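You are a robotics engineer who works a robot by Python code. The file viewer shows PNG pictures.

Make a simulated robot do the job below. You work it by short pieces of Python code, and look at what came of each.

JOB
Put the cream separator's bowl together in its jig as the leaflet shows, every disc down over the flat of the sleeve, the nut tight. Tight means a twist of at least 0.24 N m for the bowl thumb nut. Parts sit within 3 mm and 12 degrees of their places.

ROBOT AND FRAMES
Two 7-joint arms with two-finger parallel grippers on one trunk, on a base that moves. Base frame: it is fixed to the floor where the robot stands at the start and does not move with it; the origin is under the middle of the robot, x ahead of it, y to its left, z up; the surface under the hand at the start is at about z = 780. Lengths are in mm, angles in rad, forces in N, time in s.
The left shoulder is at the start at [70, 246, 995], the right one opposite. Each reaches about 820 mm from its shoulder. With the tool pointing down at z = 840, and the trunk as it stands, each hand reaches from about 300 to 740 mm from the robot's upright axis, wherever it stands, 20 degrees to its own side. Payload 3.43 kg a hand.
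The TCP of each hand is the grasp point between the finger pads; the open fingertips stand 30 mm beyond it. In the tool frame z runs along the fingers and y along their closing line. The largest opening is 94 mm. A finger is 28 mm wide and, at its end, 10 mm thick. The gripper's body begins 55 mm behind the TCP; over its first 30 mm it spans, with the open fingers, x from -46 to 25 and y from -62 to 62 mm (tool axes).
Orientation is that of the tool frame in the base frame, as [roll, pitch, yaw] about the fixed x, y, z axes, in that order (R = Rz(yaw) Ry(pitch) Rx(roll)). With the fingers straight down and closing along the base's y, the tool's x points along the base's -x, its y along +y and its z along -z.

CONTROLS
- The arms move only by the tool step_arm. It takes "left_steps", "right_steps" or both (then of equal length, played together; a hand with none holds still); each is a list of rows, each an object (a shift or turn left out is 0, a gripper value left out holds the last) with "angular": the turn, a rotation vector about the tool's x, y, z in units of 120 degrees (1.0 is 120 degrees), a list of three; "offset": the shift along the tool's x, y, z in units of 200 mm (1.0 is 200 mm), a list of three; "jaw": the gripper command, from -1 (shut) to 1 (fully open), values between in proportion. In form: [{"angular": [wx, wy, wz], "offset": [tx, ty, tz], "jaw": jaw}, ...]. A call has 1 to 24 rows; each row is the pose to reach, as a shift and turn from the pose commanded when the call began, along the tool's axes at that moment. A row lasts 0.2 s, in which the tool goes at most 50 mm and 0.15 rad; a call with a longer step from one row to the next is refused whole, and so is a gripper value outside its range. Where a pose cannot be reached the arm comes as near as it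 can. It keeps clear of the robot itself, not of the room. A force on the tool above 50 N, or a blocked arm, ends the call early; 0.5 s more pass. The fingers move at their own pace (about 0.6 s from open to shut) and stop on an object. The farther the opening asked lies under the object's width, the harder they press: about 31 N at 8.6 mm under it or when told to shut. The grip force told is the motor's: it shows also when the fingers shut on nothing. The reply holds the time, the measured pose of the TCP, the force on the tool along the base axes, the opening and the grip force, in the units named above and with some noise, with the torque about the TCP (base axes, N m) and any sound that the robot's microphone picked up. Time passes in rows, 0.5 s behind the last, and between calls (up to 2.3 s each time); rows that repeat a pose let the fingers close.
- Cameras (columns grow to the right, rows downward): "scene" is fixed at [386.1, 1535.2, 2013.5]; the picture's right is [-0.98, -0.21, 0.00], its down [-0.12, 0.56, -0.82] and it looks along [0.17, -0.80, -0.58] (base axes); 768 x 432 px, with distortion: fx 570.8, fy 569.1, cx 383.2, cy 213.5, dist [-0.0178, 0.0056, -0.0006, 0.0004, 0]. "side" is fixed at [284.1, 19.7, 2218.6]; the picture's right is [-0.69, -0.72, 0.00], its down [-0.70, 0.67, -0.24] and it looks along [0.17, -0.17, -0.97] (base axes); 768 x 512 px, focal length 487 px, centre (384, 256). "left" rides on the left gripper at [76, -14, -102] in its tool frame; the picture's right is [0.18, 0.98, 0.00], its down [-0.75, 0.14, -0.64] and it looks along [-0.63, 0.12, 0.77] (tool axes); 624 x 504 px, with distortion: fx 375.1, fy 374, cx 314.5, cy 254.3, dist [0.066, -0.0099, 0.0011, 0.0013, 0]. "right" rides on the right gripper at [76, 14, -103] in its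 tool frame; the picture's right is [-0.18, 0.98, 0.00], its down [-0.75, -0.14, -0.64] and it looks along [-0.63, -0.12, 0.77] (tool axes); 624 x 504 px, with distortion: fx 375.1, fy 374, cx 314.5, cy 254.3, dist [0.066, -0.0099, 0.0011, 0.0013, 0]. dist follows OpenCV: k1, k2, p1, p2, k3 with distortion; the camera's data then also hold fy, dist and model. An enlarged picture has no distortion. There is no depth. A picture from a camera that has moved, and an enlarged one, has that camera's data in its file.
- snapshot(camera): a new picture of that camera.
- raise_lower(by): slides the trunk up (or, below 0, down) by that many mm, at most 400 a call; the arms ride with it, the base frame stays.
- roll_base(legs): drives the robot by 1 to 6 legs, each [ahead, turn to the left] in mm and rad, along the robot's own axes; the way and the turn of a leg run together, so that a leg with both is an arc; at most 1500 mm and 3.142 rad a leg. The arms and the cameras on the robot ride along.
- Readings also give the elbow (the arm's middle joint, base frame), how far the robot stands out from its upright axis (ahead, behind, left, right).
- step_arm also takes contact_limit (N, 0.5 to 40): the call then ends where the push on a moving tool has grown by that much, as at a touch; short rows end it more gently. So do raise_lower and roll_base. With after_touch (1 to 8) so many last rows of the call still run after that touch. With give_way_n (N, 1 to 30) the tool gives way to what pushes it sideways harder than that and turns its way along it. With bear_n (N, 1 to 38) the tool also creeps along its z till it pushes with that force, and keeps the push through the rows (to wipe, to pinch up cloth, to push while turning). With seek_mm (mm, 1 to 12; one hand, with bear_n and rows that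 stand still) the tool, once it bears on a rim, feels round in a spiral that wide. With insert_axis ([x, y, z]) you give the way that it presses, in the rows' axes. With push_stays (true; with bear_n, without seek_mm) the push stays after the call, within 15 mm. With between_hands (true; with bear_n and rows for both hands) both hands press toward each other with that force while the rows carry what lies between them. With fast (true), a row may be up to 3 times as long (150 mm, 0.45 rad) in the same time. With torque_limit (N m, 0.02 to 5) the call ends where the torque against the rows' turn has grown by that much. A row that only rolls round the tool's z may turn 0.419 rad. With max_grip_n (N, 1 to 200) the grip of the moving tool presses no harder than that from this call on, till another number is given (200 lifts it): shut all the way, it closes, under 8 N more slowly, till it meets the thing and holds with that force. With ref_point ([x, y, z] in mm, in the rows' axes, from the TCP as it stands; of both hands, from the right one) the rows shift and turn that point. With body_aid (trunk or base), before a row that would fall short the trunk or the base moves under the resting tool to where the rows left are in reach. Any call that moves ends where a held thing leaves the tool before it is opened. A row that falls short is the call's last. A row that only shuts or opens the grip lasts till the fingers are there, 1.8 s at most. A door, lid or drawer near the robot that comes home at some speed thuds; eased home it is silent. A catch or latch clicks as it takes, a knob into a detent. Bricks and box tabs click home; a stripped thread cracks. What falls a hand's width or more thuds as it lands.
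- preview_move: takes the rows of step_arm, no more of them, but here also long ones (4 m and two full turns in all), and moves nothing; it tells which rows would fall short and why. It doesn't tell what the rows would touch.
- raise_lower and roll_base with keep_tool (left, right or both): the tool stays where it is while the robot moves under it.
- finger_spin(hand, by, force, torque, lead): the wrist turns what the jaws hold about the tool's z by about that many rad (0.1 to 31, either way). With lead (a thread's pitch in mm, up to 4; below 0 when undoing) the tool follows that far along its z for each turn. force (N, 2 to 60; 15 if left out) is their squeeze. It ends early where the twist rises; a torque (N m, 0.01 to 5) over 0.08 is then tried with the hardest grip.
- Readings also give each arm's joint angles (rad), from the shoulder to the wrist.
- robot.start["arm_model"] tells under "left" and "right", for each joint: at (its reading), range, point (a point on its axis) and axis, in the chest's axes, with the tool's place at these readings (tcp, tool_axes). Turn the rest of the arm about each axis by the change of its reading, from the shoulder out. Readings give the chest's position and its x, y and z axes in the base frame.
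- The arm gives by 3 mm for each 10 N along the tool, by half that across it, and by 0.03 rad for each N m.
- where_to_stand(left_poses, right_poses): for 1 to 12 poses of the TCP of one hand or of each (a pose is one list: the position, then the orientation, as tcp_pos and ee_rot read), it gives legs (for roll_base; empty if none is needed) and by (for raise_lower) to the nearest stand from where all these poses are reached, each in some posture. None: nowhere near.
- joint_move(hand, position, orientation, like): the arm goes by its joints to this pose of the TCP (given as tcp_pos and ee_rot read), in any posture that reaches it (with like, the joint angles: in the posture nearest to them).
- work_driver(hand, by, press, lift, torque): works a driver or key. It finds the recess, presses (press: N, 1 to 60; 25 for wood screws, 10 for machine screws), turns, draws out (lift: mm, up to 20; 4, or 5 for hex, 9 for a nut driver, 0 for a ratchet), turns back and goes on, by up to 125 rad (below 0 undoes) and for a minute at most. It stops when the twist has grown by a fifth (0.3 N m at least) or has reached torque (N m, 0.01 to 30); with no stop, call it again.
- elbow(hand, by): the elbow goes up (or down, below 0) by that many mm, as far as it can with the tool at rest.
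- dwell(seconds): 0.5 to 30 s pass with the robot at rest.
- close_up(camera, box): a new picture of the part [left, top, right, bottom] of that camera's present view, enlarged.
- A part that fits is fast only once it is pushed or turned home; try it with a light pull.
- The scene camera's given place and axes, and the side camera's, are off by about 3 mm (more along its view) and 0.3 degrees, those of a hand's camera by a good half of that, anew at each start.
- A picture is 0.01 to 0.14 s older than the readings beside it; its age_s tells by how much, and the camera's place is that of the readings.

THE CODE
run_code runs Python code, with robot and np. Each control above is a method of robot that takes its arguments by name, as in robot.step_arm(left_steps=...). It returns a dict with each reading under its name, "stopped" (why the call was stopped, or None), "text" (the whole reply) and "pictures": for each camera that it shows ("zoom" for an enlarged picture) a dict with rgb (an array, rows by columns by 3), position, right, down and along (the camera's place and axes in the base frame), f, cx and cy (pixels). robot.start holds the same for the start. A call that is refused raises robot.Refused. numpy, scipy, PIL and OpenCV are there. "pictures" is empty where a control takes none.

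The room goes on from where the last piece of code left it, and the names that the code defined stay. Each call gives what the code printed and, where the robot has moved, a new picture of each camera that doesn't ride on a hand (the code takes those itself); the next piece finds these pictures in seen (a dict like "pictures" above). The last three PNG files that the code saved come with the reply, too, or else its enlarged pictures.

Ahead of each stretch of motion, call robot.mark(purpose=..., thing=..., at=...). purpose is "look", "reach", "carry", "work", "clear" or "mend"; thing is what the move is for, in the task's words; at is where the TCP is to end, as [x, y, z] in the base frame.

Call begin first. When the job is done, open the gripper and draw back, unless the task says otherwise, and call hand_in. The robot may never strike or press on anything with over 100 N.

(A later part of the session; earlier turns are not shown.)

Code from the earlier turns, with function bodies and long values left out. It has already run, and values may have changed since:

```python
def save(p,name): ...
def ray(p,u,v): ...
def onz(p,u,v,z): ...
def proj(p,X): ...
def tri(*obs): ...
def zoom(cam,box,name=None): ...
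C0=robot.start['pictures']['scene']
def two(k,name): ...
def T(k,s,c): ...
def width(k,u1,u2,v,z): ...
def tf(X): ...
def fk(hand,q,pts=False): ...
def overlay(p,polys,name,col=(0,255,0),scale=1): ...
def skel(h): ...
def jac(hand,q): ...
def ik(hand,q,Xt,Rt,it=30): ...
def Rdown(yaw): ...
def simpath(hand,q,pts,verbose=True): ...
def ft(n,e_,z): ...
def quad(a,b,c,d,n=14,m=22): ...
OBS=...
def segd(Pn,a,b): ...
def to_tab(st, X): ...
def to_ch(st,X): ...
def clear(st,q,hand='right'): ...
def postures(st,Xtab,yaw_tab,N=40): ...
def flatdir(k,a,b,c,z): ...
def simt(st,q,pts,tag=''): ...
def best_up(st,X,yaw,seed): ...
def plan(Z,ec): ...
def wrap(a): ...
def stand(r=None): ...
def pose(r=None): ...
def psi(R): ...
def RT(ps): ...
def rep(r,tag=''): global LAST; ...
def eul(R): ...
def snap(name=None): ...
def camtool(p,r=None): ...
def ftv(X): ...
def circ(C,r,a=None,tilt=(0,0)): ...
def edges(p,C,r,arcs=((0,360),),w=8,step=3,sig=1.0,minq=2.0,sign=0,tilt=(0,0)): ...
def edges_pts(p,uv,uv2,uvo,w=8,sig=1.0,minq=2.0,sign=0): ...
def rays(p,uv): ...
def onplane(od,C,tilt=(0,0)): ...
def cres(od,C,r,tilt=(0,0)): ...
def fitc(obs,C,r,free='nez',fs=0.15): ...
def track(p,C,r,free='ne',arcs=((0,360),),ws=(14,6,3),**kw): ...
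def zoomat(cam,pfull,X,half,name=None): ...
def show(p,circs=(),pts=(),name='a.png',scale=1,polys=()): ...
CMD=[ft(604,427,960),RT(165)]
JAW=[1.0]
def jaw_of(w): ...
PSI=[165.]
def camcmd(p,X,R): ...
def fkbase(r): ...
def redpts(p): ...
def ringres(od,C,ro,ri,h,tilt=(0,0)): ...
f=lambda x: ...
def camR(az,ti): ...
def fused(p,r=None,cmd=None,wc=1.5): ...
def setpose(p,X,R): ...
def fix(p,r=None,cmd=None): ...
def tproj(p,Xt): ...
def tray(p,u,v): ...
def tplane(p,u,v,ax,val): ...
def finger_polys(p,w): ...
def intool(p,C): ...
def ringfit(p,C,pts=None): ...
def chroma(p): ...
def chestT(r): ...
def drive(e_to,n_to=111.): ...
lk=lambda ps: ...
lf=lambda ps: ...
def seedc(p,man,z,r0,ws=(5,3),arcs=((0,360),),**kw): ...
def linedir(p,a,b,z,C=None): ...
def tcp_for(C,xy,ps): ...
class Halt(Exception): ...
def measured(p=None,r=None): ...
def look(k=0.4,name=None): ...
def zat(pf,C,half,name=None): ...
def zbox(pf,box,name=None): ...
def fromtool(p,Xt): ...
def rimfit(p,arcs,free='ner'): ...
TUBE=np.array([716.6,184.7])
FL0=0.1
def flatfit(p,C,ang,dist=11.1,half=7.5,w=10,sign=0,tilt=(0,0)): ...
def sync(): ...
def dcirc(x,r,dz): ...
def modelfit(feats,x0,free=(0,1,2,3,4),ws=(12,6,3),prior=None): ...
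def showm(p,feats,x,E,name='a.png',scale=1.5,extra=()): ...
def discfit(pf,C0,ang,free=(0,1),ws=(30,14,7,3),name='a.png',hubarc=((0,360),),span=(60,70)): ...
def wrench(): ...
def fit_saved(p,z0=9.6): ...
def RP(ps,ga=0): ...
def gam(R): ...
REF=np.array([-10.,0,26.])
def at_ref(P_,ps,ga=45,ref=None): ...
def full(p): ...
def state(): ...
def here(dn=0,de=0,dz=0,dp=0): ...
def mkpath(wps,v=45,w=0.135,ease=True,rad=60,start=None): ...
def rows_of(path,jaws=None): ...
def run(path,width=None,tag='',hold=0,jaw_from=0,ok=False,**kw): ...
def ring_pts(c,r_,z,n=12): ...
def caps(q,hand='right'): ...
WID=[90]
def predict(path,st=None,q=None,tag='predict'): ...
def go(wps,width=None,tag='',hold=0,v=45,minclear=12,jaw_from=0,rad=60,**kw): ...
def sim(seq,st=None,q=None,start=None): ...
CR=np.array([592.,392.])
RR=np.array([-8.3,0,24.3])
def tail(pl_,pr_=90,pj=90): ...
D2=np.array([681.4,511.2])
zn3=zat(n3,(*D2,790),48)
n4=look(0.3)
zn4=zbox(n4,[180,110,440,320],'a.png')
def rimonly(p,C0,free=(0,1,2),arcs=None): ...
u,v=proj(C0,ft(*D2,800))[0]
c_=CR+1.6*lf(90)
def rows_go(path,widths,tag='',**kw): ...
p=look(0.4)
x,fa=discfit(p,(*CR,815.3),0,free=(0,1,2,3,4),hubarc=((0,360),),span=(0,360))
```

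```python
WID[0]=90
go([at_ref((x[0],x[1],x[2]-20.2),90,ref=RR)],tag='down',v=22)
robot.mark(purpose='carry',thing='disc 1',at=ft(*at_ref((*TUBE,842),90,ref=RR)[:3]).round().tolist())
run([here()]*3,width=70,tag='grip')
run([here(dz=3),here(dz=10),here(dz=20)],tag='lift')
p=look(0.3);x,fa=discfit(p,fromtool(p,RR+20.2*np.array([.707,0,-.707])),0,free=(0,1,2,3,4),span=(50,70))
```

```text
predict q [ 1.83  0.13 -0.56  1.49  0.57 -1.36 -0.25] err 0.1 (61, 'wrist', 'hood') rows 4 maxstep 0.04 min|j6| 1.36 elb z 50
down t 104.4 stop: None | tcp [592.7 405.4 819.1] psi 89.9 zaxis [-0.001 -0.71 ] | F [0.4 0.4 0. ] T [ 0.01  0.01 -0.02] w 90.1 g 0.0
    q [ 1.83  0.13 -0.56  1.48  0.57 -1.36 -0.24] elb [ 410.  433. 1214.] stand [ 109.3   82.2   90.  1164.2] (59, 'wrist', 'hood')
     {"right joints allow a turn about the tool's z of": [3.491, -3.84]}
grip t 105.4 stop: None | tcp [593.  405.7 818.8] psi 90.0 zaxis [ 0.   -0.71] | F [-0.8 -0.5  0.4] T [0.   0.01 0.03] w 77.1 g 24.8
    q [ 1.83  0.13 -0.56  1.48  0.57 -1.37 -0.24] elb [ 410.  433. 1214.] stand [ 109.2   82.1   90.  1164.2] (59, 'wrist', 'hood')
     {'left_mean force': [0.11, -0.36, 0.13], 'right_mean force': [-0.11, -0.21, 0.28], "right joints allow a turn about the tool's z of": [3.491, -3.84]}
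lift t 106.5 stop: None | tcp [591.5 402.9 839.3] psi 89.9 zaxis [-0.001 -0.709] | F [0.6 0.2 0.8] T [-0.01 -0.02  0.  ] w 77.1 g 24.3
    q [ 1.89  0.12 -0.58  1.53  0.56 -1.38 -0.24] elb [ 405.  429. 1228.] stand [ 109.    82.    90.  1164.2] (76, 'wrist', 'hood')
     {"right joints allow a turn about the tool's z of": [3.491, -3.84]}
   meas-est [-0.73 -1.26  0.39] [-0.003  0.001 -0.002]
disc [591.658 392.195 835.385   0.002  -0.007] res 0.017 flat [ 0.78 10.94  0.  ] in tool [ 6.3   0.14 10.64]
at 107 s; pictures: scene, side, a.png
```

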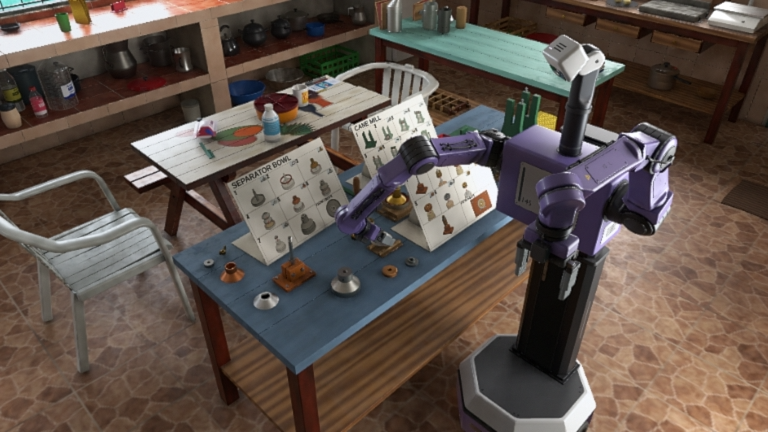

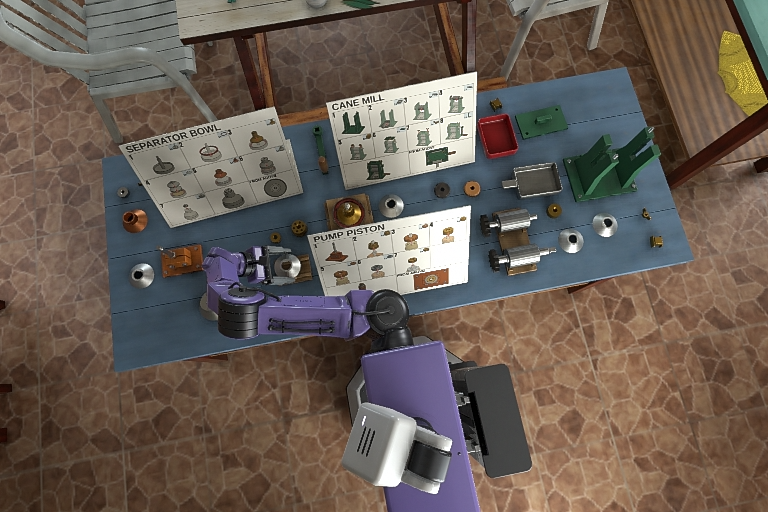

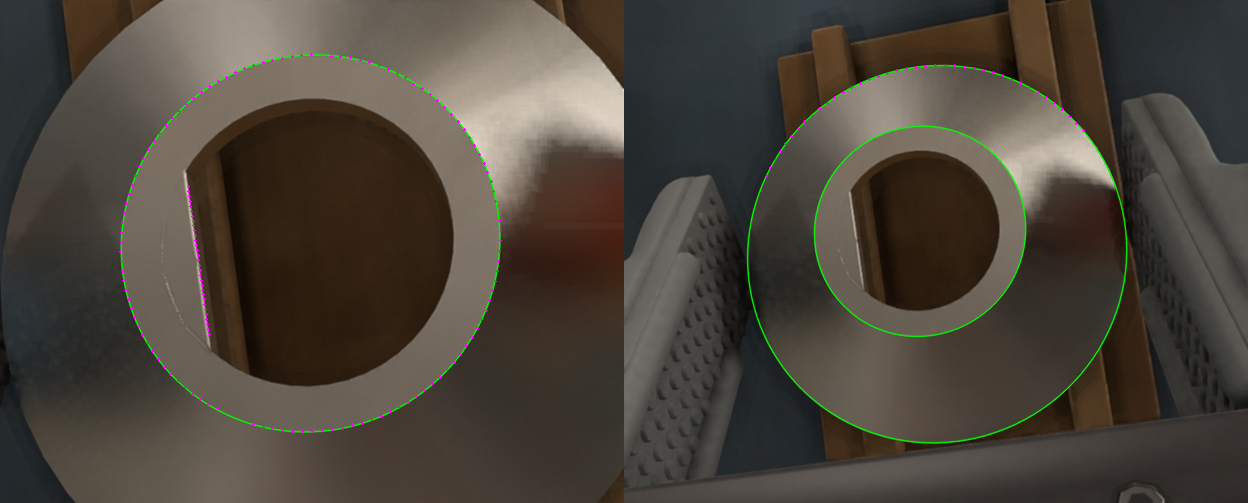

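```python
HUB=intool(p,x[:3]);ps=PSI[0]+(FL0-fa)
def hubat(n_,e_,z,ps): return at_ref((n_,e_,z),ps,ref=HUB)
go([hubat(620,392,900,90),hubat(715,340,940,ps),hubat(*TUBE,940,ps),hubat(*TUBE,892,ps)],tag='to jig',rad=30,v=35)
p=look(0.5,'c.png');x,fa=discfit(p,fromtool(p,HUB),0,free=(0,1,2,3,4),span=(50,70))
zt=zat(p,(*TUBE,890),22,'b.png')
```

```text
predict q [ 2.1   0.43 -0.96  1.84  0.23 -0.95 -0.74] err 0.0 (35, 'fing', 'spindle') rows 13 maxstep 0.1 min|j6| 0.95 elb z 113
to jig t 109.6 stop: None | tcp [716.6 196.8 894.6] psi 89.5 zaxis [-0.013 -0.705] | F [-0.2 -0.2  0. ] T [ 0.03 -0.01 -0.01] w 77.1 g 24.6
    q [ 2.1   0.43 -0.96  1.83  0.23 -0.96 -0.74] elb [ 499.  378. 1278.] stand [ 109.3   81.9   90.  1163.8] (35, 'fing', 'spindle')
     {"right joints allow a turn about the tool's z of": [4.189, -3.142]}
   meas-est [ 0.38 -0.15 -1.2 ] [ 0.005  0.002 -0.001]
disc [716.774 184.639 891.369  -0.001  -0.004] res 0.017 flat [ 0.16 10.95  0.01] in tool [ 6.29  0.14 10.64]
at 110 s; pictures: scene, side, c.png, a.png, b.png
```

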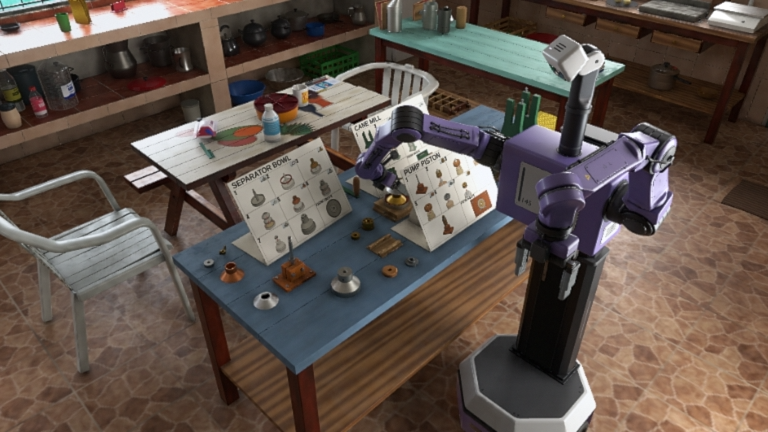

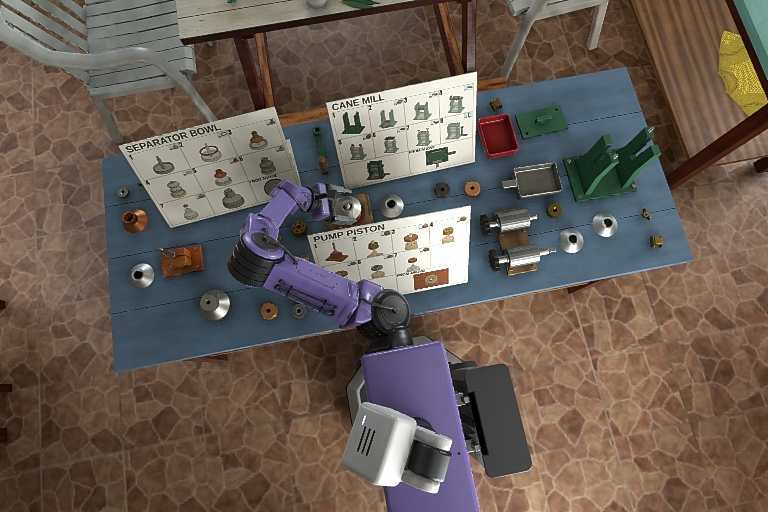

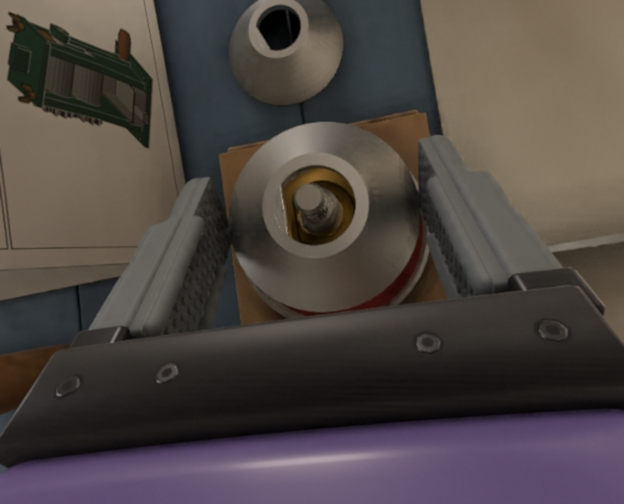

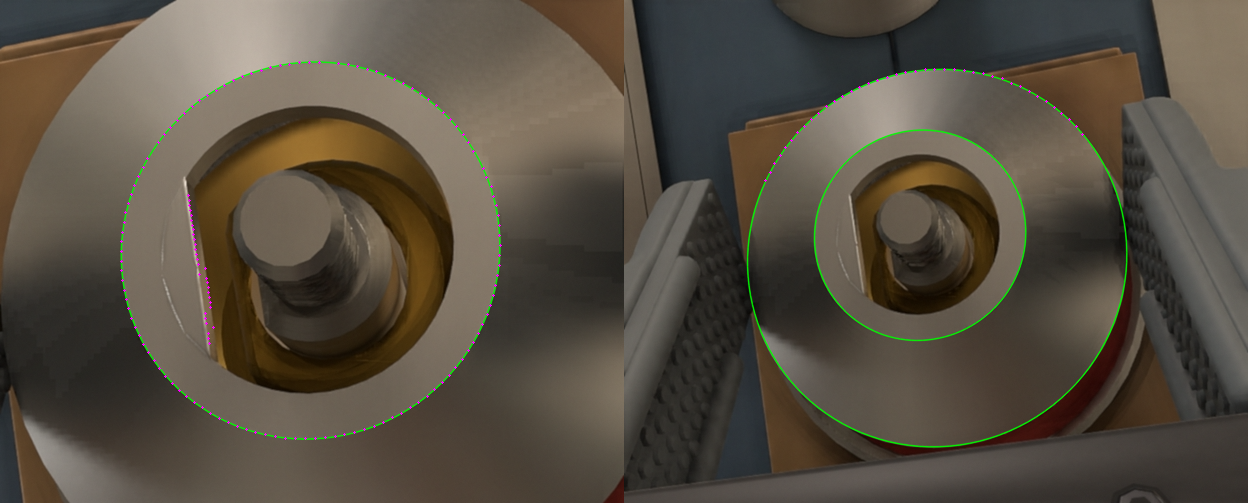

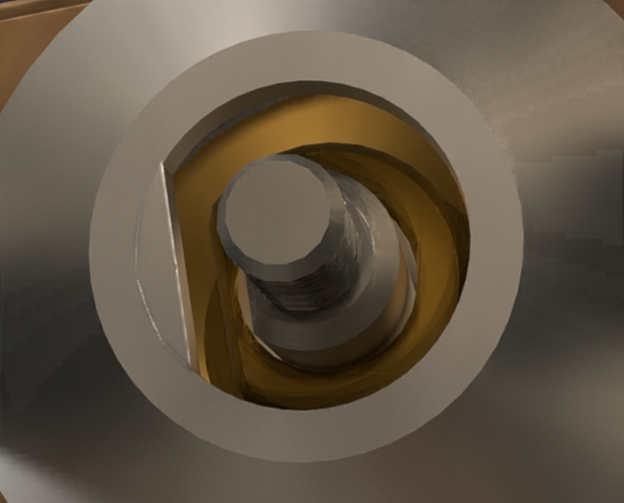

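```python
def spindle(p,guess=None,name=None):
    g_=np.array([717.,185.1]) if guess is None else guess
    z_=zat(p,(*g_,906.4),11)
    best=None
    for dn in(-1.5,0,1.5):
        for de in(-1.5,0,1.5):
            C,r_,res,u=track(z_,(g_[0]+dn,g_[1]+de,906.4),3.94,'ne',ws=(16,8,4),sign=-1)
            sc=(np.abs(cres(rays(z_,u),C,3.94))<0.12).sum()
            if best is None or sc>best[0]: best=(sc,C,u)
    C,r_,res,_=fitc([(z_,best[2])],best[1],3.94,'ner',fs=0.06);print('spindle',C.round(2),round(r_,2),res,best[0])
    if name: show(z_,[(C,r_)],[best[2]],name)
    return C
Cs=spindle(p,name='b.png')
Ct,rt,res,ut=track(zt,(Cs[0]-0.4,Cs[1]-0.4,875.6),13.6,'ne',arcs=((190,285),),ws=(12,6,3),sign=1);print('tube',Ct,res)
fl=flatfit(zt,Ct,0,dist=10.55,half=5,w=8,sign=0);print(fl[:3])
show(zt,[(Ct,13.6),(Cs,3.94),((Cs[0]-0.4,Cs[1]-0.4,877.2),8.45)],[ut,fl[3]],'a.png',scale=2)
```

```text
spindle [716.82 185.39 906.4 ] 3.99 0.018 113
tube [716.395 185.086 875.6  ] 0.02
(np.float64(1.090390356587755), np.float64(10.497181903625371), 0.017)
at 110 s; pictures: b.png, a.png
```

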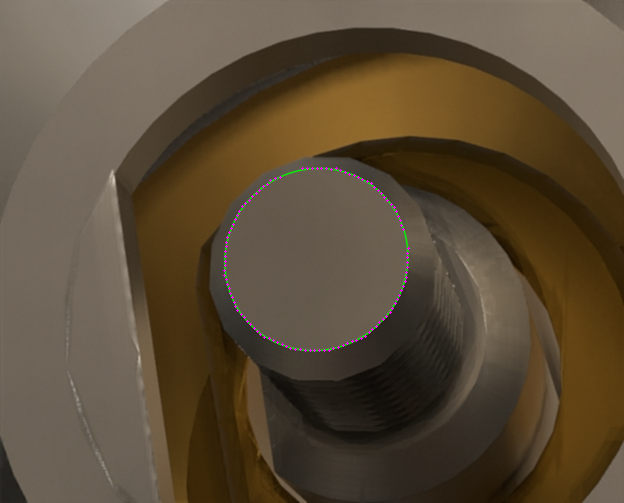

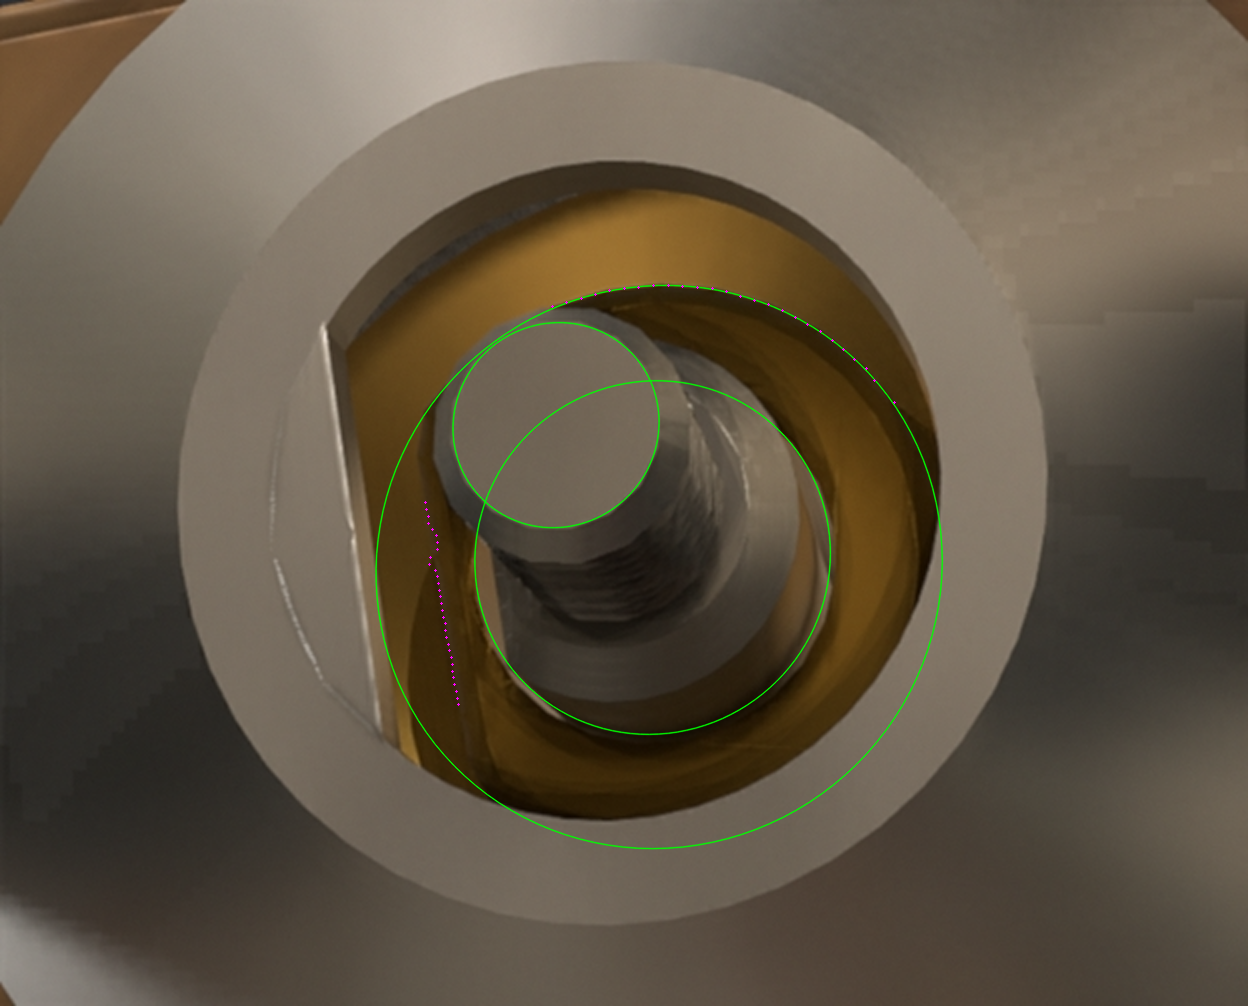

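```python
HUB=intool(p,x[:3]);ps=PSI[0]+(0.4-fa);tg=Ct[:2]+[0.1,0]
r=go([hubat(*tg,885,ps),hubat(*tg,860,ps)],tag='slide',v=6,rad=2,contact_limit=4)
p=look(0.3);x,fa=discfit(p,fromtool(p,HUB),0,free=(0,1,2,3,4),span=(50,70),ws=(14,8,5,3))
```

```text
predict q [ 2.02  0.47 -0.89  1.79  0.23 -0.91 -0.72] err 0.1 (34, 'body', 'spindle') rows 7 maxstep 0.01 min|j6| 0.91 elb z 91
slide t 111.6 stop: None | tcp [717.1 197.7 861.6] psi 89.3 zaxis [ 0.001 -0.705] | F [-0.1 -0.1  0.7] T [-0.01  0.02  0.01] w 77.1 g 24.8
    q [ 2.02  0.47 -0.89  1.8   0.22 -0.9  -0.71] elb [ 510.  383. 1254.] stand [ 109.3   82.1   90.  1163.8] (35, 'fore', 'pump')
     {"right joints allow a turn about the tool's z of": [4.189, -3.142]}
   meas-est [ 0.01  0.68 -1.2 ] [-0.001 -0.008  0.002]
disc [716.51  185.3   859.71    0.005  -0.003] res 0.014 flat [-19.71  10.76   0.25] in tool [ 6.35  0.15 10.57]
at 112 s; pictures: scene, side, a.png
```

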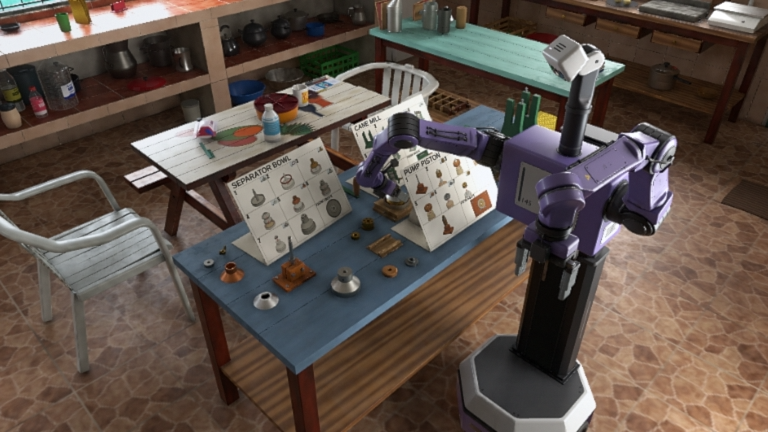

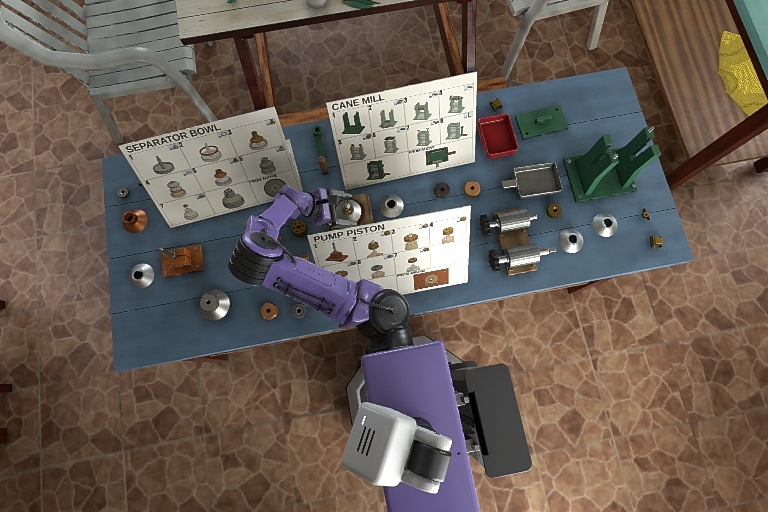

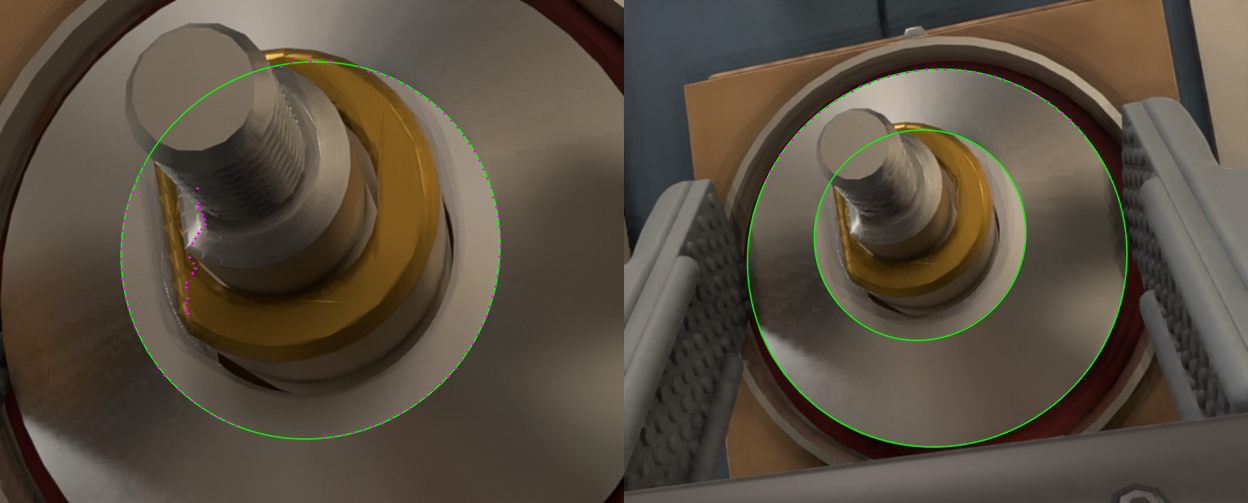

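```python
robot.mark(purpose='clear',thing='disc 1',at=(CMD[0]+[0,0,85]).round().tolist())
run([here()]*2,width=92,tag='let go')
p=look(0.3,'c.png')
def seated(p,z0,name='a.png'):
    pw=zat(p,(*TUBE,z0-10),46);c=psi(p['tool'][1])
    fe=[(pw,18.69,0,((c-20,c+130),),0),(pw,38.55,-20.2,((0,360),),0)]
    best=None
    for dz in (-3,0,3):
        x,res,E=modelfit(fe[1:],(*TUBE,z0+dz),free=(0,1,2),ws=(6,4,3))
        x,res,E=modelfit(fe,x,free=(0,1,2),ws=(5,3))
        if best is None or res<best[1]: best=(x,res,E)
    x,res,E=modelfit(fe,best[0],free=(0,1,2,3,4),ws=(3,))
    Cs=spindle(p);print('seated',x.round(3),res);showm(pw,fe,x,E,name);return x
xs=seated(p,846)
D3=np.array([730.,46.])
try: x3,f3=discfit(p,(*D3,800.3),21,free=(0,1),name='b.png',span=(30,30),ws=(40,16,7,3))
except Exception as ex: print(ex)
```

```text
let go t 112.1 stop: None | tcp [718.3 196.6 863.5] psi 89.7 zaxis [-0.002 -0.708] | F [-0.1 -0.3  0.5] T [ 0.02 -0.03  0.03] w 91.9 g 0.1
    q [ 2.02  0.47 -0.89  1.79  0.22 -0.91 -0.71] elb [ 510.  383. 1254.] stand [ 109.2   82.    90.  1163.8] (35, 'body', 'spindle')
     {"right joints allow a turn about the tool's z of": [4.189, -3.142]}
   meas-est [ 0.3  -0.31  0.13] [-0.003  0.001  0.005]
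spindle [717.7  185.12 906.4 ] 3.96 0.02 89
seated [716.681 185.269 845.336   0.004   0.003] 0.02
numpy/_core/fromnumeric.py:3860: RuntimeWarning: Mean of empty slice.
  return _methods._mean(a, axis=axis, dtype=dtype,
numpy/_core/_methods.py:144: RuntimeWarning: invalid value encountered in scalar divide
  ret = ret.dtype.type(ret / rcount)
disc [730.528  46.667 800.3     0.      0.   ] res 0.077 flat [21.  11.1  nan] in tool [ 61.97 -14.83 150.6 ]
at 112 s; pictures: scene, side, c.png, a.png, b.png
```

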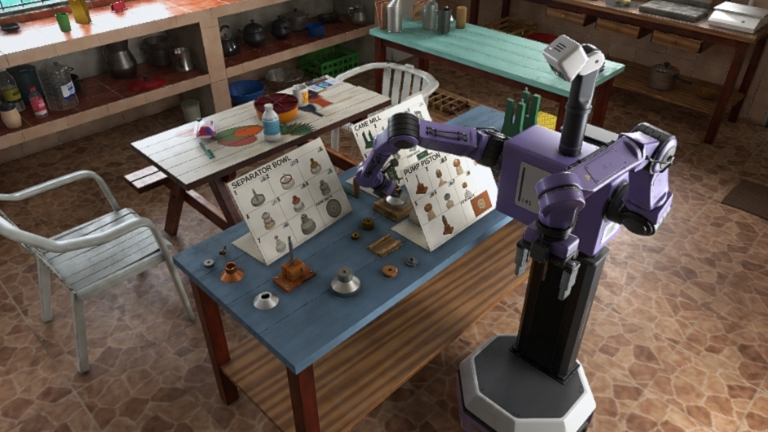

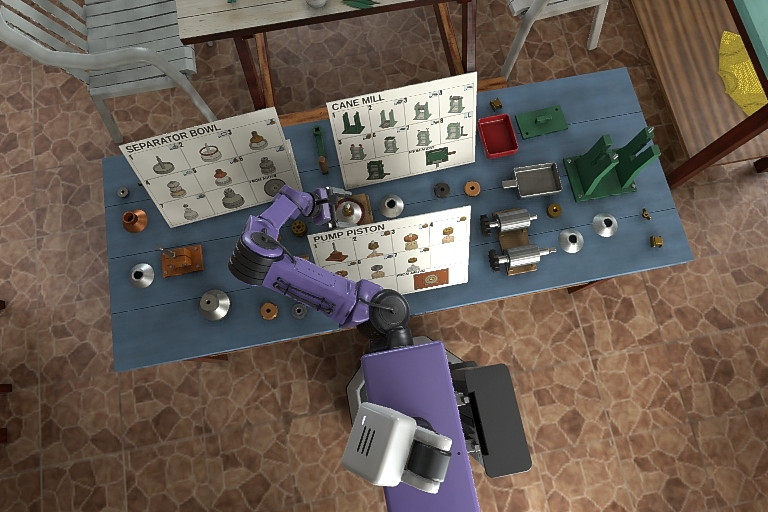

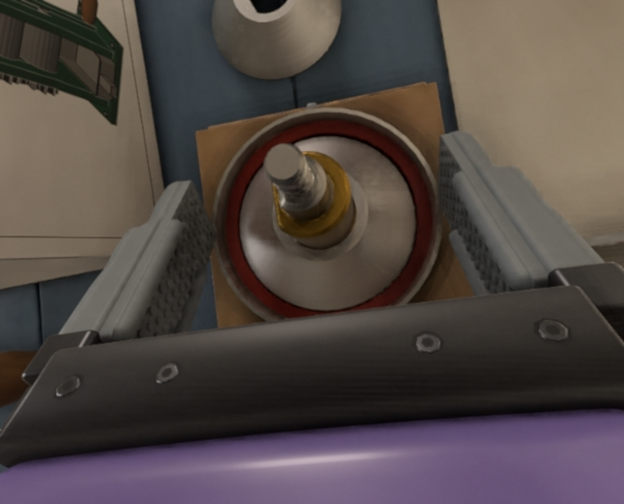

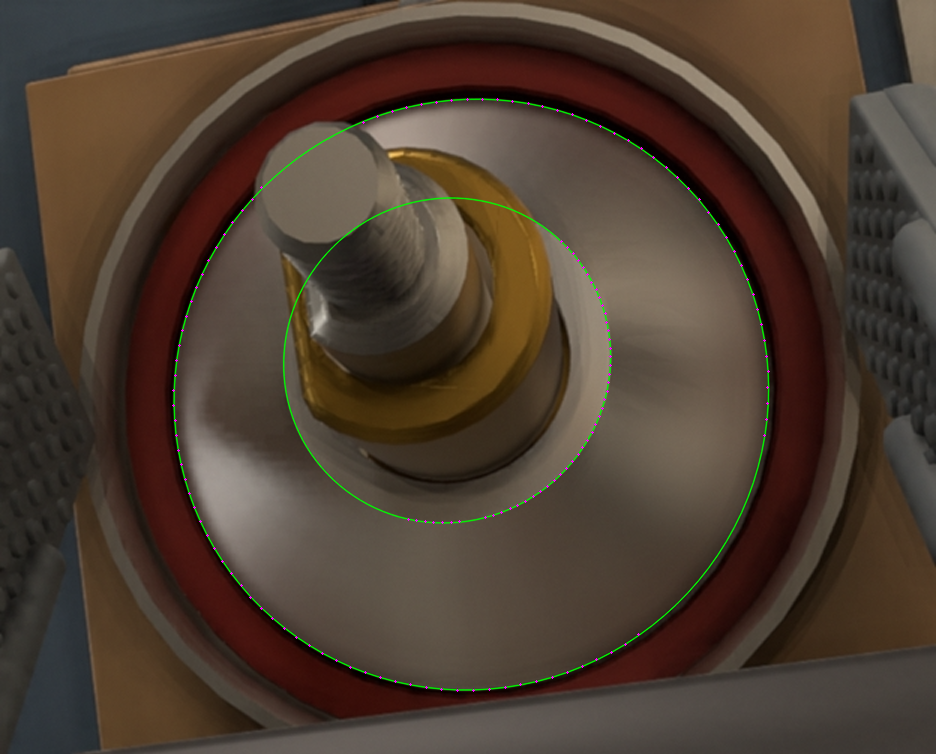

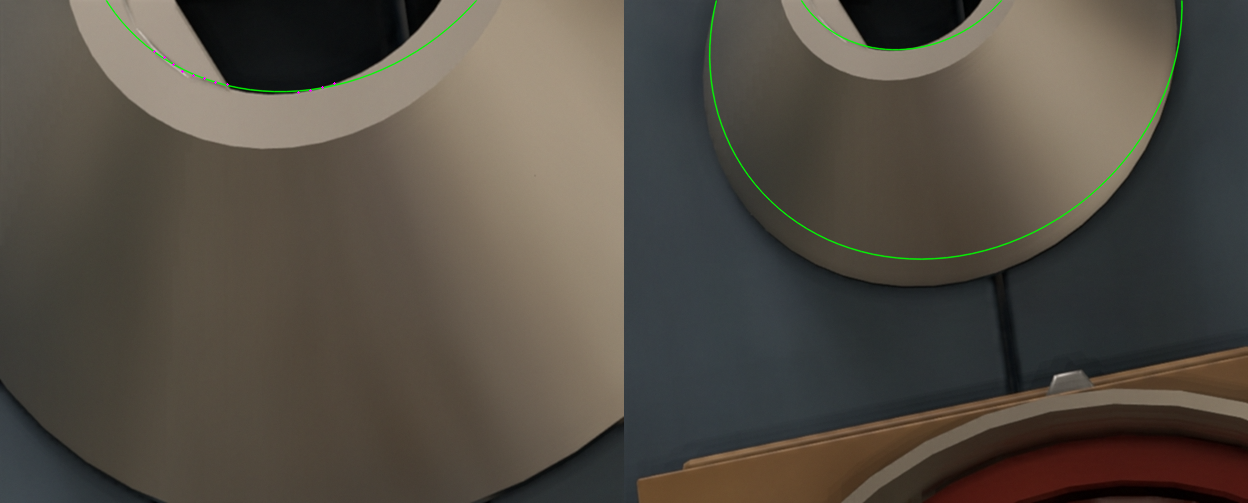

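```python
x3,f3=discfit(p,(731.7,51.8,800.3),21,free=(0,1),name=None,span=(30,30),ws=(10,7,5,3));D3=x3[:2].copy()
OBS['cane']=quad((967,186,1046),(985,-240,1046),(833,-246,781),(815,180,781),20,30);OBS['sep']=quad((943,748,1046),(983,327,1046),(829,314,781),(795,735,781),20,30)
def d3plan(ec,pk=-69,pl_=0,pr_=180,q=None):
    WID[0]=20
    seq=[('out',[at_ref((*TUBE,935),90),at_ref((725,160,960),0)])]
    if ec!=80: seq+=[('drive',ec)]
    seq+=[('hover',[at_ref((*D3,950),pk),at_ref((*D3,830),pk)]),('in',[at_ref((*D3,799),pk)]),('up',[at_ref((*D3,950),pk)])]
    if ec!=80: seq+=[('drive',80)]
    seq+=[('place',[at_ref((720,300,950),pk/2),at_ref((*CR,880),pl_),at_ref((*CR,815),pl_)]),
    ('regrasp',[at_ref((*CR,835),pl_),at_ref((*CR,835),pr_),at_ref((*CR,796),pr_,ref=RR)]),
 ('jig',[at_ref((*CR,880),pr_,ref=RR),at_ref((700,350,925),90,ref=RR),at_ref((717,185,925),90,ref=RR),at_ref((717,185,842),90,ref=RR)])]
    return sim(seq,q=q)
for ec in (80,-80,-200): print(ec);d3plan(ec)
```

```text
disc [732.164  51.07  800.3     0.      0.   ] res 0.01 flat [22.35 10.94  0.  ] in tool [ 58.85 -16.43 147.47]
80
   out q [ 2.48  0.88 -1.48  1.4   1.18 -2.11  0.4 ] err 0.0 (0, 'fing', 'spindle') rows 15 maxstep 0.14 min|j6| 0.94 elb z 127
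   hover q [ 2.93  1.39 -2.16  1.38  1.91 -2.04  0.75] err 0.0 (43, 'body', 'cane') rows 13 maxstep 0.1 min|j6| 2.04 elb z 31
   in q [ 2.94  1.48 -2.15  1.31  1.93 -2.01  0.73] err 0.0 (28, 'body', 'cane') rows 1 maxstep 0.09 min|j6| 2.01 elb z 6
   up q [ 2.92  1.1  -2.22  1.53  1.87 -2.23  0.91] err 0.0 (40, 'body', 'cane') rows 5 maxstep 0.11 min|j6| 2.03 elb z 113
   place q [ 2.03  0.61 -0.71  1.54  1.31 -1.63  0.51] err 0.0 (43, 'fing', 'spindle') rows 13 maxstep 0.18 min|j6| 1.63 elb z 80
   regrasp q [ 1.97 -0.27 -0.41  2.22 -1.93 -0.4   0.66] err 0.0 (19, 'body', 'pump') rows 26 maxstep 0.85 min|j6| 0.19 elb z 86
   jig q [ 2.32  0.68 -0.84  1.8  -0.28 -1.   -0.33] err 0.0 (0, 'fing', 'spindle') rows 19 maxstep 0.53 min|j6| 0.19 elb z 129
-80
   out q [ 2.48  0.88 -1.48  1.4   1.18 -2.11  0.4 ] err 0.0 (0, 'fing', 'spindle') rows 15 maxstep 0.14 min|j6| 0.94 elb z 127
   hover q [ 2.6   1.09 -1.5   1.65  1.71 -1.62  0.71] err 0.0 (43, 'body', 'cane') rows 13 maxstep 0.1 min|j6| 1.62 elb z 91
   in q [ 2.58  1.18 -1.45  1.59  1.69 -1.57  0.68] err 0.0 (28, 'body', 'cane') rows 1 maxstep 0.09 min|j6| 1.57 elb z 69
   up q [ 2.68  0.79 -1.69  1.79  1.73 -1.85  0.92] err 0.0 (40, 'body', 'cane') rows 5 maxstep 0.12 min|j6| 1.61 elb z 165
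   place q [ 2.04  0.62 -0.7   1.54  1.29 -1.62  0.52] err 0.0 (49, 'fing', 'spindle') rows 12 maxstep 0.12 min|j6| 1.62 elb z 80
   regrasp q [ 1.97 -0.27 -0.41  2.22 -1.92 -0.39  0.65] err 0.0 (19, 'body', 'pump') rows 26 maxstep 0.86 min|j6| 0.2 elb z 85
   jig q [ 2.32  0.68 -0.83  1.8  -0.27 -1.   -0.32] err 0.0 (0, 'fing', 'spindle') rows 19 maxstep 0.49 min|j6| 0.19 elb z 129
-200
   out q [ 2.48  0.88 -1.48  1.4   1.18 -2.11  0.4 ] err 0.0 (0, 'fing', 'spindle') rows 15 maxstep 0.14 min|j6| 0.94 elb z 127
   hover q [ 2.43  0.95 -1.15  1.66  1.73 -1.43  0.79] err 0.0 (43, 'body', 'cane') rows 13 maxstep 0.13 min|j6| 1.43 elb z 104
   in q [ 2.38  1.03 -1.07  1.6   1.71 -1.38  0.75] err 0.0 (28, 'body', 'cane') rows 1 maxstep 0.09 min|j6| 1.38 elb z 81
   up q [ 2.6   0.65 -1.39  1.81  1.72 -1.62  1.02] err 0.0 (40, 'body', 'cane') rows 5 maxstep 0.11 min|j6| 1.42 elb z 180
   place q [ 2.04  0.63 -0.7   1.54  1.27 -1.61  0.52] err 0.0 (68, 'fore', 'pump') rows 12 maxstep 0.12 min|j6| 1.61 elb z 81
   regrasp q [ 1.97 -0.27 -0.41  2.22 -1.92 -0.39  0.65] err 0.0 (19, 'body', 'pump') rows 26 maxstep 0.86 min|j6| 0.2 elb z 85
   jig q [ 2.32  0.68 -0.83  1.8  -0.27 -1.   -0.32] err 0.0 (0, 'fing', 'spindle') rows 19 maxstep 0.49 min|j6| 0.19 elb z 129
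at 112 s; pictures: 285_zoom.png, 286_zoom.png
```

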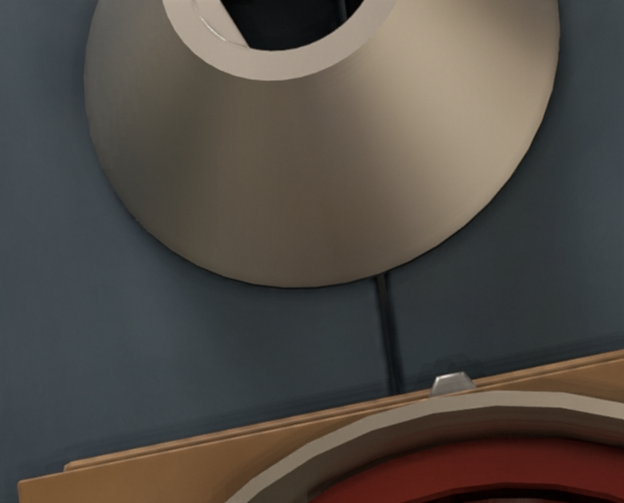

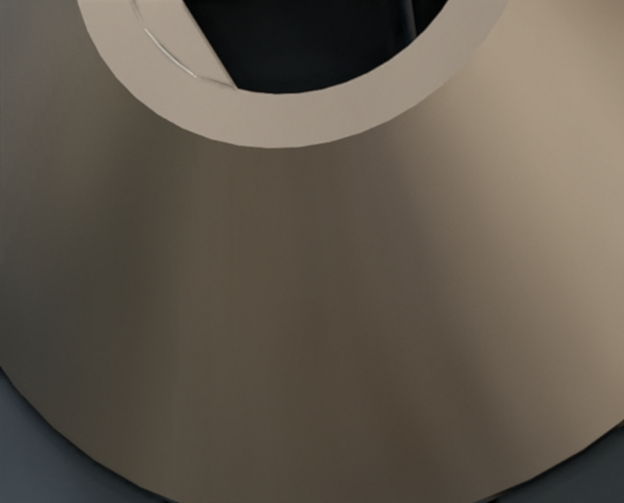

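```python
def toJig(pr_,pj,zrel=842): return [at_ref((*CR,880),pr_,ref=RR),at_ref((700,340,925),pj,ref=RR),at_ref((717,185,925),pj,ref=RR),at_ref((717,185,zrel),pj,ref=RR)]
WID[0]=90
st_,q_,cur_=sim([('out',[at_ref((*TUBE,935),90),at_ref((722,170,955),50),at_ref((*D3,940),-68),at_ref((*D3,830),-68)]),('in',[at_ref((*D3,799),-68)])])
for pl_,pr_,pj in ((-10,120,40),(0,0,-90),(-25,95,30),(-15,105,30)):
    print(pl_,pr_,pj)
    sim([('place',[at_ref((*D3,950),-68),at_ref((715,330,950),min(pl_,-30)),at_ref((*CR,880),pl_),at_ref((*CR,815),pl_)]),
    ('regrasp',[at_ref((*CR,830),pl_),at_ref((*CR,830),pr_),at_ref((*CR,796),pr_,ref=RR)]),('jig',toJig(pr_,pj))],st_,q_,cur_)
```

```text
out q [ 2.9   1.39 -2.13  1.37  1.91 -2.05  0.75] err 0.0 (35, 'fing', 'spindle') rows 25 maxstep 0.16 min|j6| 0.94 elb z 29
   in q [ 2.91  1.48 -2.13  1.31  1.93 -2.02  0.73] err 0.0 (27, 'body', 'cane') rows 1 maxstep 0.08 min|j6| 2.02 elb z 5
-10 120 40
   place q [ 2.07  0.64 -0.74  1.61  1.38 -1.58  0.53] err 0.1 (39, 'body', 'cane') rows 16 maxstep 0.16 min|j6| 1.58 elb z 87
   regrasp q [ 1.83 -0.17 -0.62  1.72  0.44 -0.97 -0.67] err 0.0 (59, 'wrist', 'hood') rows 19 maxstep 0.11 min|j6| 0.97 elb z 50
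   jig q [ 1.93  0.78 -0.97  1.4   0.87 -1.63 -0.2 ] err 0.0 (26, 'fing', 'spindle') rows 17 maxstep 0.13 min|j6| 0.99 elb z 51
0 0 -90
   place q [ 2.03  0.62 -0.71  1.54  1.3  -1.63  0.51] err 0.1 (39, 'body', 'cane') rows 16 maxstep 0.16 min|j6| 1.63 elb z 80
   regrasp q [ 1.96  0.64 -0.66  1.5   1.31 -1.6   0.49] err 0.0 (64, 'fore', 'pump') rows 2 maxstep 0.08 min|j6| 1.6 elb z 62
   jig q [ 2.72  1.03 -1.67  1.9   1.92 -1.56  0.67] err 0.0 (33, 'body', 'spindle') rows 19 maxstep 0.13 min|j6| 1.43 elb z 114
-25 95 30
   place q [ 2.15  0.67 -0.79  1.73  1.5  -1.49  0.54] err 0.1 (37, 'fore', 'pump') rows 16 maxstep 0.16 min|j6| 1.49 elb z 99
   regrasp q [ 1.79  0.02 -0.64  1.53  0.65 -1.32 -0.38] err 0.0 (43, 'fore', 'pump') rows 18 maxstep 0.09 min|j6| 1.32 elb z 41
   jig q [ 1.96  0.86 -0.99  1.35  0.95 -1.73 -0.06] err 0.0 (23, 'fing', 'spindle') rows 16 maxstep 0.13 min|j6| 1.34 elb z 50
-15 105 30
   place q [ 2.1   0.65 -0.76  1.65  1.42 -1.55  0.54] err 0.1 (39, 'body', 'cane') rows 16 maxstep 0.16 min|j6| 1.55 elb z 91
   regrasp q [ 1.81 -0.06 -0.63  1.6   0.57 -1.19 -0.5 ] err 0.0 (53, 'wrist', 'hood') rows 18 maxstep 0.09 min|j6| 1.19 elb z 45
   jig q [ 1.96  0.86 -0.99  1.35  0.95 -1.73 -0.06] err 0.0 (24, 'fing', 'spindle') rows 17 maxstep 0.13 min|j6| 1.21 elb z 50
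at 112 s; pictures: none, as the robot has not moved
```

```python
def rimfind(p,C0,z=800.3,name='a.png'):
    pw=zat(p,(*C0,z-15),50);c=psi(p['tool'][1])
    fe=[(pw,38.55,-20.2,((c+35,c+150),(c+215,c+262)),0)]
    best=None
    for dn,de in ((0,0),(3,0),(-3,0),(0,3),(0,-3)):
        x,res,E=modelfit(fe,(C0[0]+dn,C0[1]+de,z),free=(0,1),ws=(14,8))
        x,res,E=modelfit(fe,x,free=(0,1,2),ws=(5,3));sc=(np.abs(cres(rays(pw,E[0]),*dcirc(x,38.55,-20.2)))<0.15).sum()
        if best is None or sc>best[0]: best=(sc,x,res,E)
    sc,x,res,E=best;print('rim',x[:3].round(2),res,sc,'in tool',intool(p,x[:3]).round(2));showm(pw,fe,x,E,name,1);return x
pk=-67.7;c_=D3-1.6*lf(pk)
robot.mark(purpose='reach',thing='disc 2',at=ft(*at_ref((*c_,799.5),pk)[:3]).round().tolist())
WID[0]=90
go([at_ref((*TUBE,935),90),at_ref((722,170,955),50),at_ref((*c_,940),pk),at_ref((*c_,828),pk)],width=0,jaw_from=8,tag='hover')
p=look(0.6,'b.png');x=rimfind(p,D3)
```

```text
predict q [ 2.9   1.4  -2.13  1.37  1.91 -2.05  0.74] err 0.0 (35, 'fing', 'spindle') rows 25 maxstep 0.16 min|j6| 0.94 elb z 28
hover t 118.3 stop: None | tcp [735.2  40.5 853.3] psi -67.7 zaxis [-0.275  0.655] | F [-0.9 -0.1 -0.3] T [-0.01  0.01  0.01] w 0.0 g 23.9
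    q [ 2.65  1.43 -1.92  1.36  1.98 -2.1   0.75] elb [ 645.  148. 1187.] stand [ 110.8   81.5   90.  1167.3] (42, 'body', 'cane')
     {"right joints allow a turn about the tool's z of": [2.269, -3.665]}
   meas-est [ 0.23  1.3  -0.14] [0.006 0.003 0.003]
rim [732.26  52.62 801.34] 0.026 44 in tool [-28.41   2.    45.21]
at 118 s; pictures: scene, side, b.png, a.png
```

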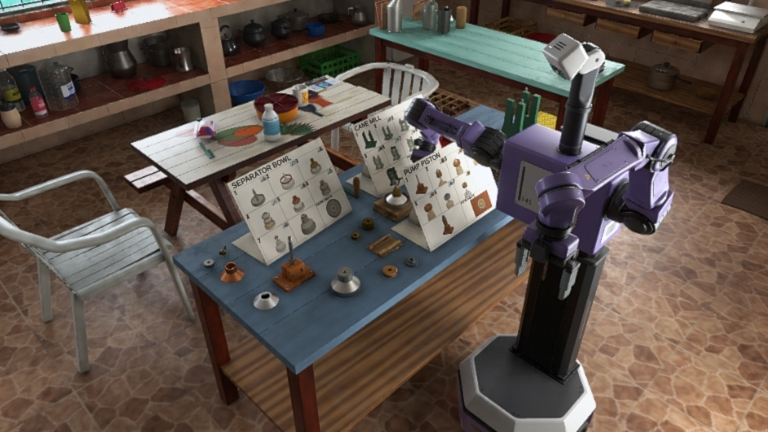

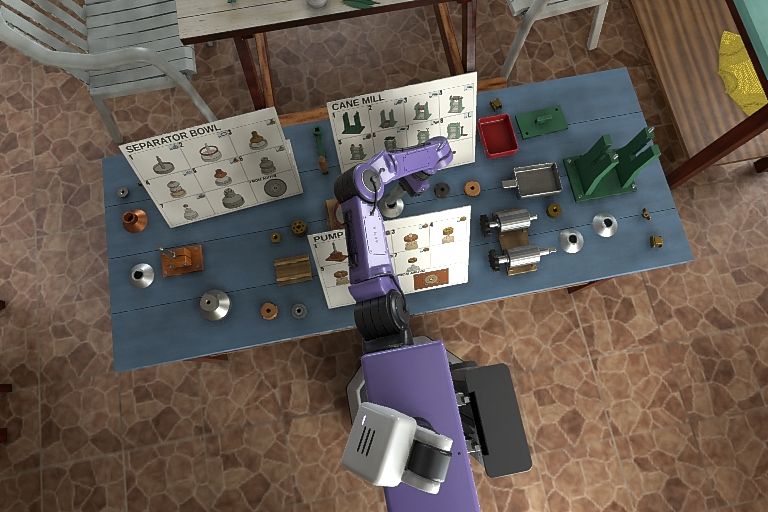

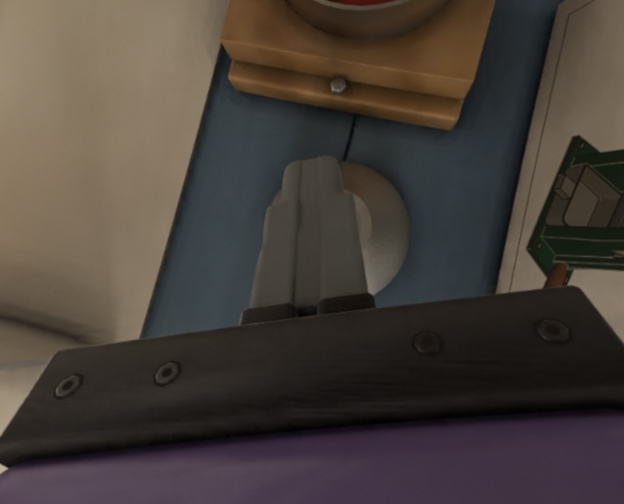

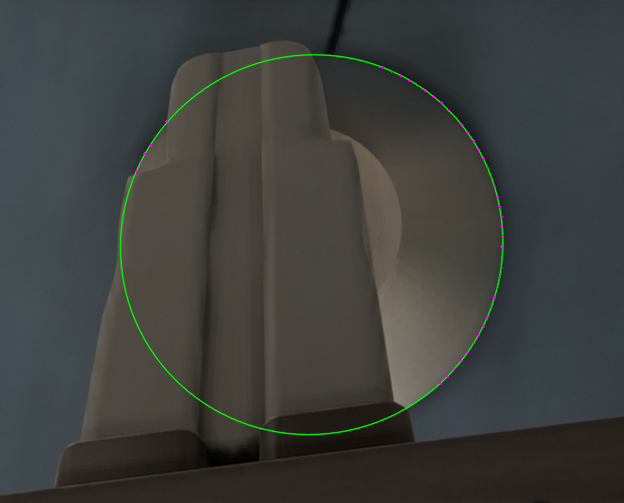

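```python
def dip(x,pk,off,spread=8):
    c_=x[:2]+off*lf(pk);z=0.5*799.5+0.5*(x[2]-2.6);WID[0]=5
    r=go([at_ref((*c_,z+10),pk),at_ref((*c_,z),pk)],tag='dip',v=9,rad=3,contact_limit=3)
    if r['stopped']: raise Halt('touched early')
    run([here()]*3,width=spread,tag='spread')
def checkheld(name='a.png'):
    p=look(0.3);C=fromtool(p,(-8.5,0,23.5));x=rimfind(p,C[:2],C[2],name);return intool(p,x[:3])
dip(x,pk,-1.6)
robot.mark(purpose='carry',thing='disc 2',at=ft(*at_ref((*CR,813.5),0)[:3]).round().tolist())
run([here(dz=d) for d in (3,9,18,26)],tag='lift')
IN=checkheld()
```

```text
predict q [ 2.66  1.49 -1.9   1.31  1.96 -2.03  0.72] err 0.1 (28, 'body', 'cane') rows 5 maxstep 0.02 min|j6| 2.03 elb z 1
dip t 120.1 stop: None | tcp [733.8  40.6 824. ] psi -68.0 zaxis [-0.266  0.655] | F [ 0.  -0.6 -0.8] T [-0.03  0.01  0.  ] w 0.0 g 24.0
    q [ 2.66  1.49 -1.89  1.31  1.96 -2.03  0.72] elb [ 648.  142. 1166.] stand [ 110.7   81.5   90.  1167.3] (28, 'body', 'cane')
     {"right joints allow a turn about the tool's z of": [2.269, -3.665]}
spread t 121.1 stop: None | tcp [734.   40.8 824.1] psi -68.0 zaxis [-0.267  0.654] | F [-0.3  0.4  1.6] T [-0.   -0.01 -0.02] w 5.5 g 0.1
    q [ 2.66  1.49 -1.89  1.31  1.96 -2.03  0.72] elb [ 648.  142. 1166.] stand [ 110.5   81.5   90.  1167.3] (28, 'body', 'cane')
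     {'left_mean force': [-0.32, 0.1, -0.11], 'right_mean force': [-0.06, 0.23, 0.01], "right joints allow a turn about the tool's z of": [2.269, -3.665]}
lift t 122.5 stop: None | tcp [735.3  42.1 849.6] psi -68.0 zaxis [-0.267  0.654] | F [ 0.1 -0.2  0.5] T [-0.03 -0.02 -0.02] w 5.5 g 0.1
    q [ 2.64  1.43 -1.91  1.37  1.98 -2.08  0.75] elb [ 646.  149. 1184.] stand [ 110.7   81.5   90.  1167.3] (40, 'body', 'cane')
     {"right joints allow a turn about the tool's z of": [2.269, -3.665]}
   meas-est [ 0.13  0.42 -0.72] [-0.001  0.001 -0.004]
rim [732.24  53.63 827.3 ] 0.019 55 in tool [-7.69  1.87 24.9 ]
at 123 s; pictures: scene, side, a.png
```

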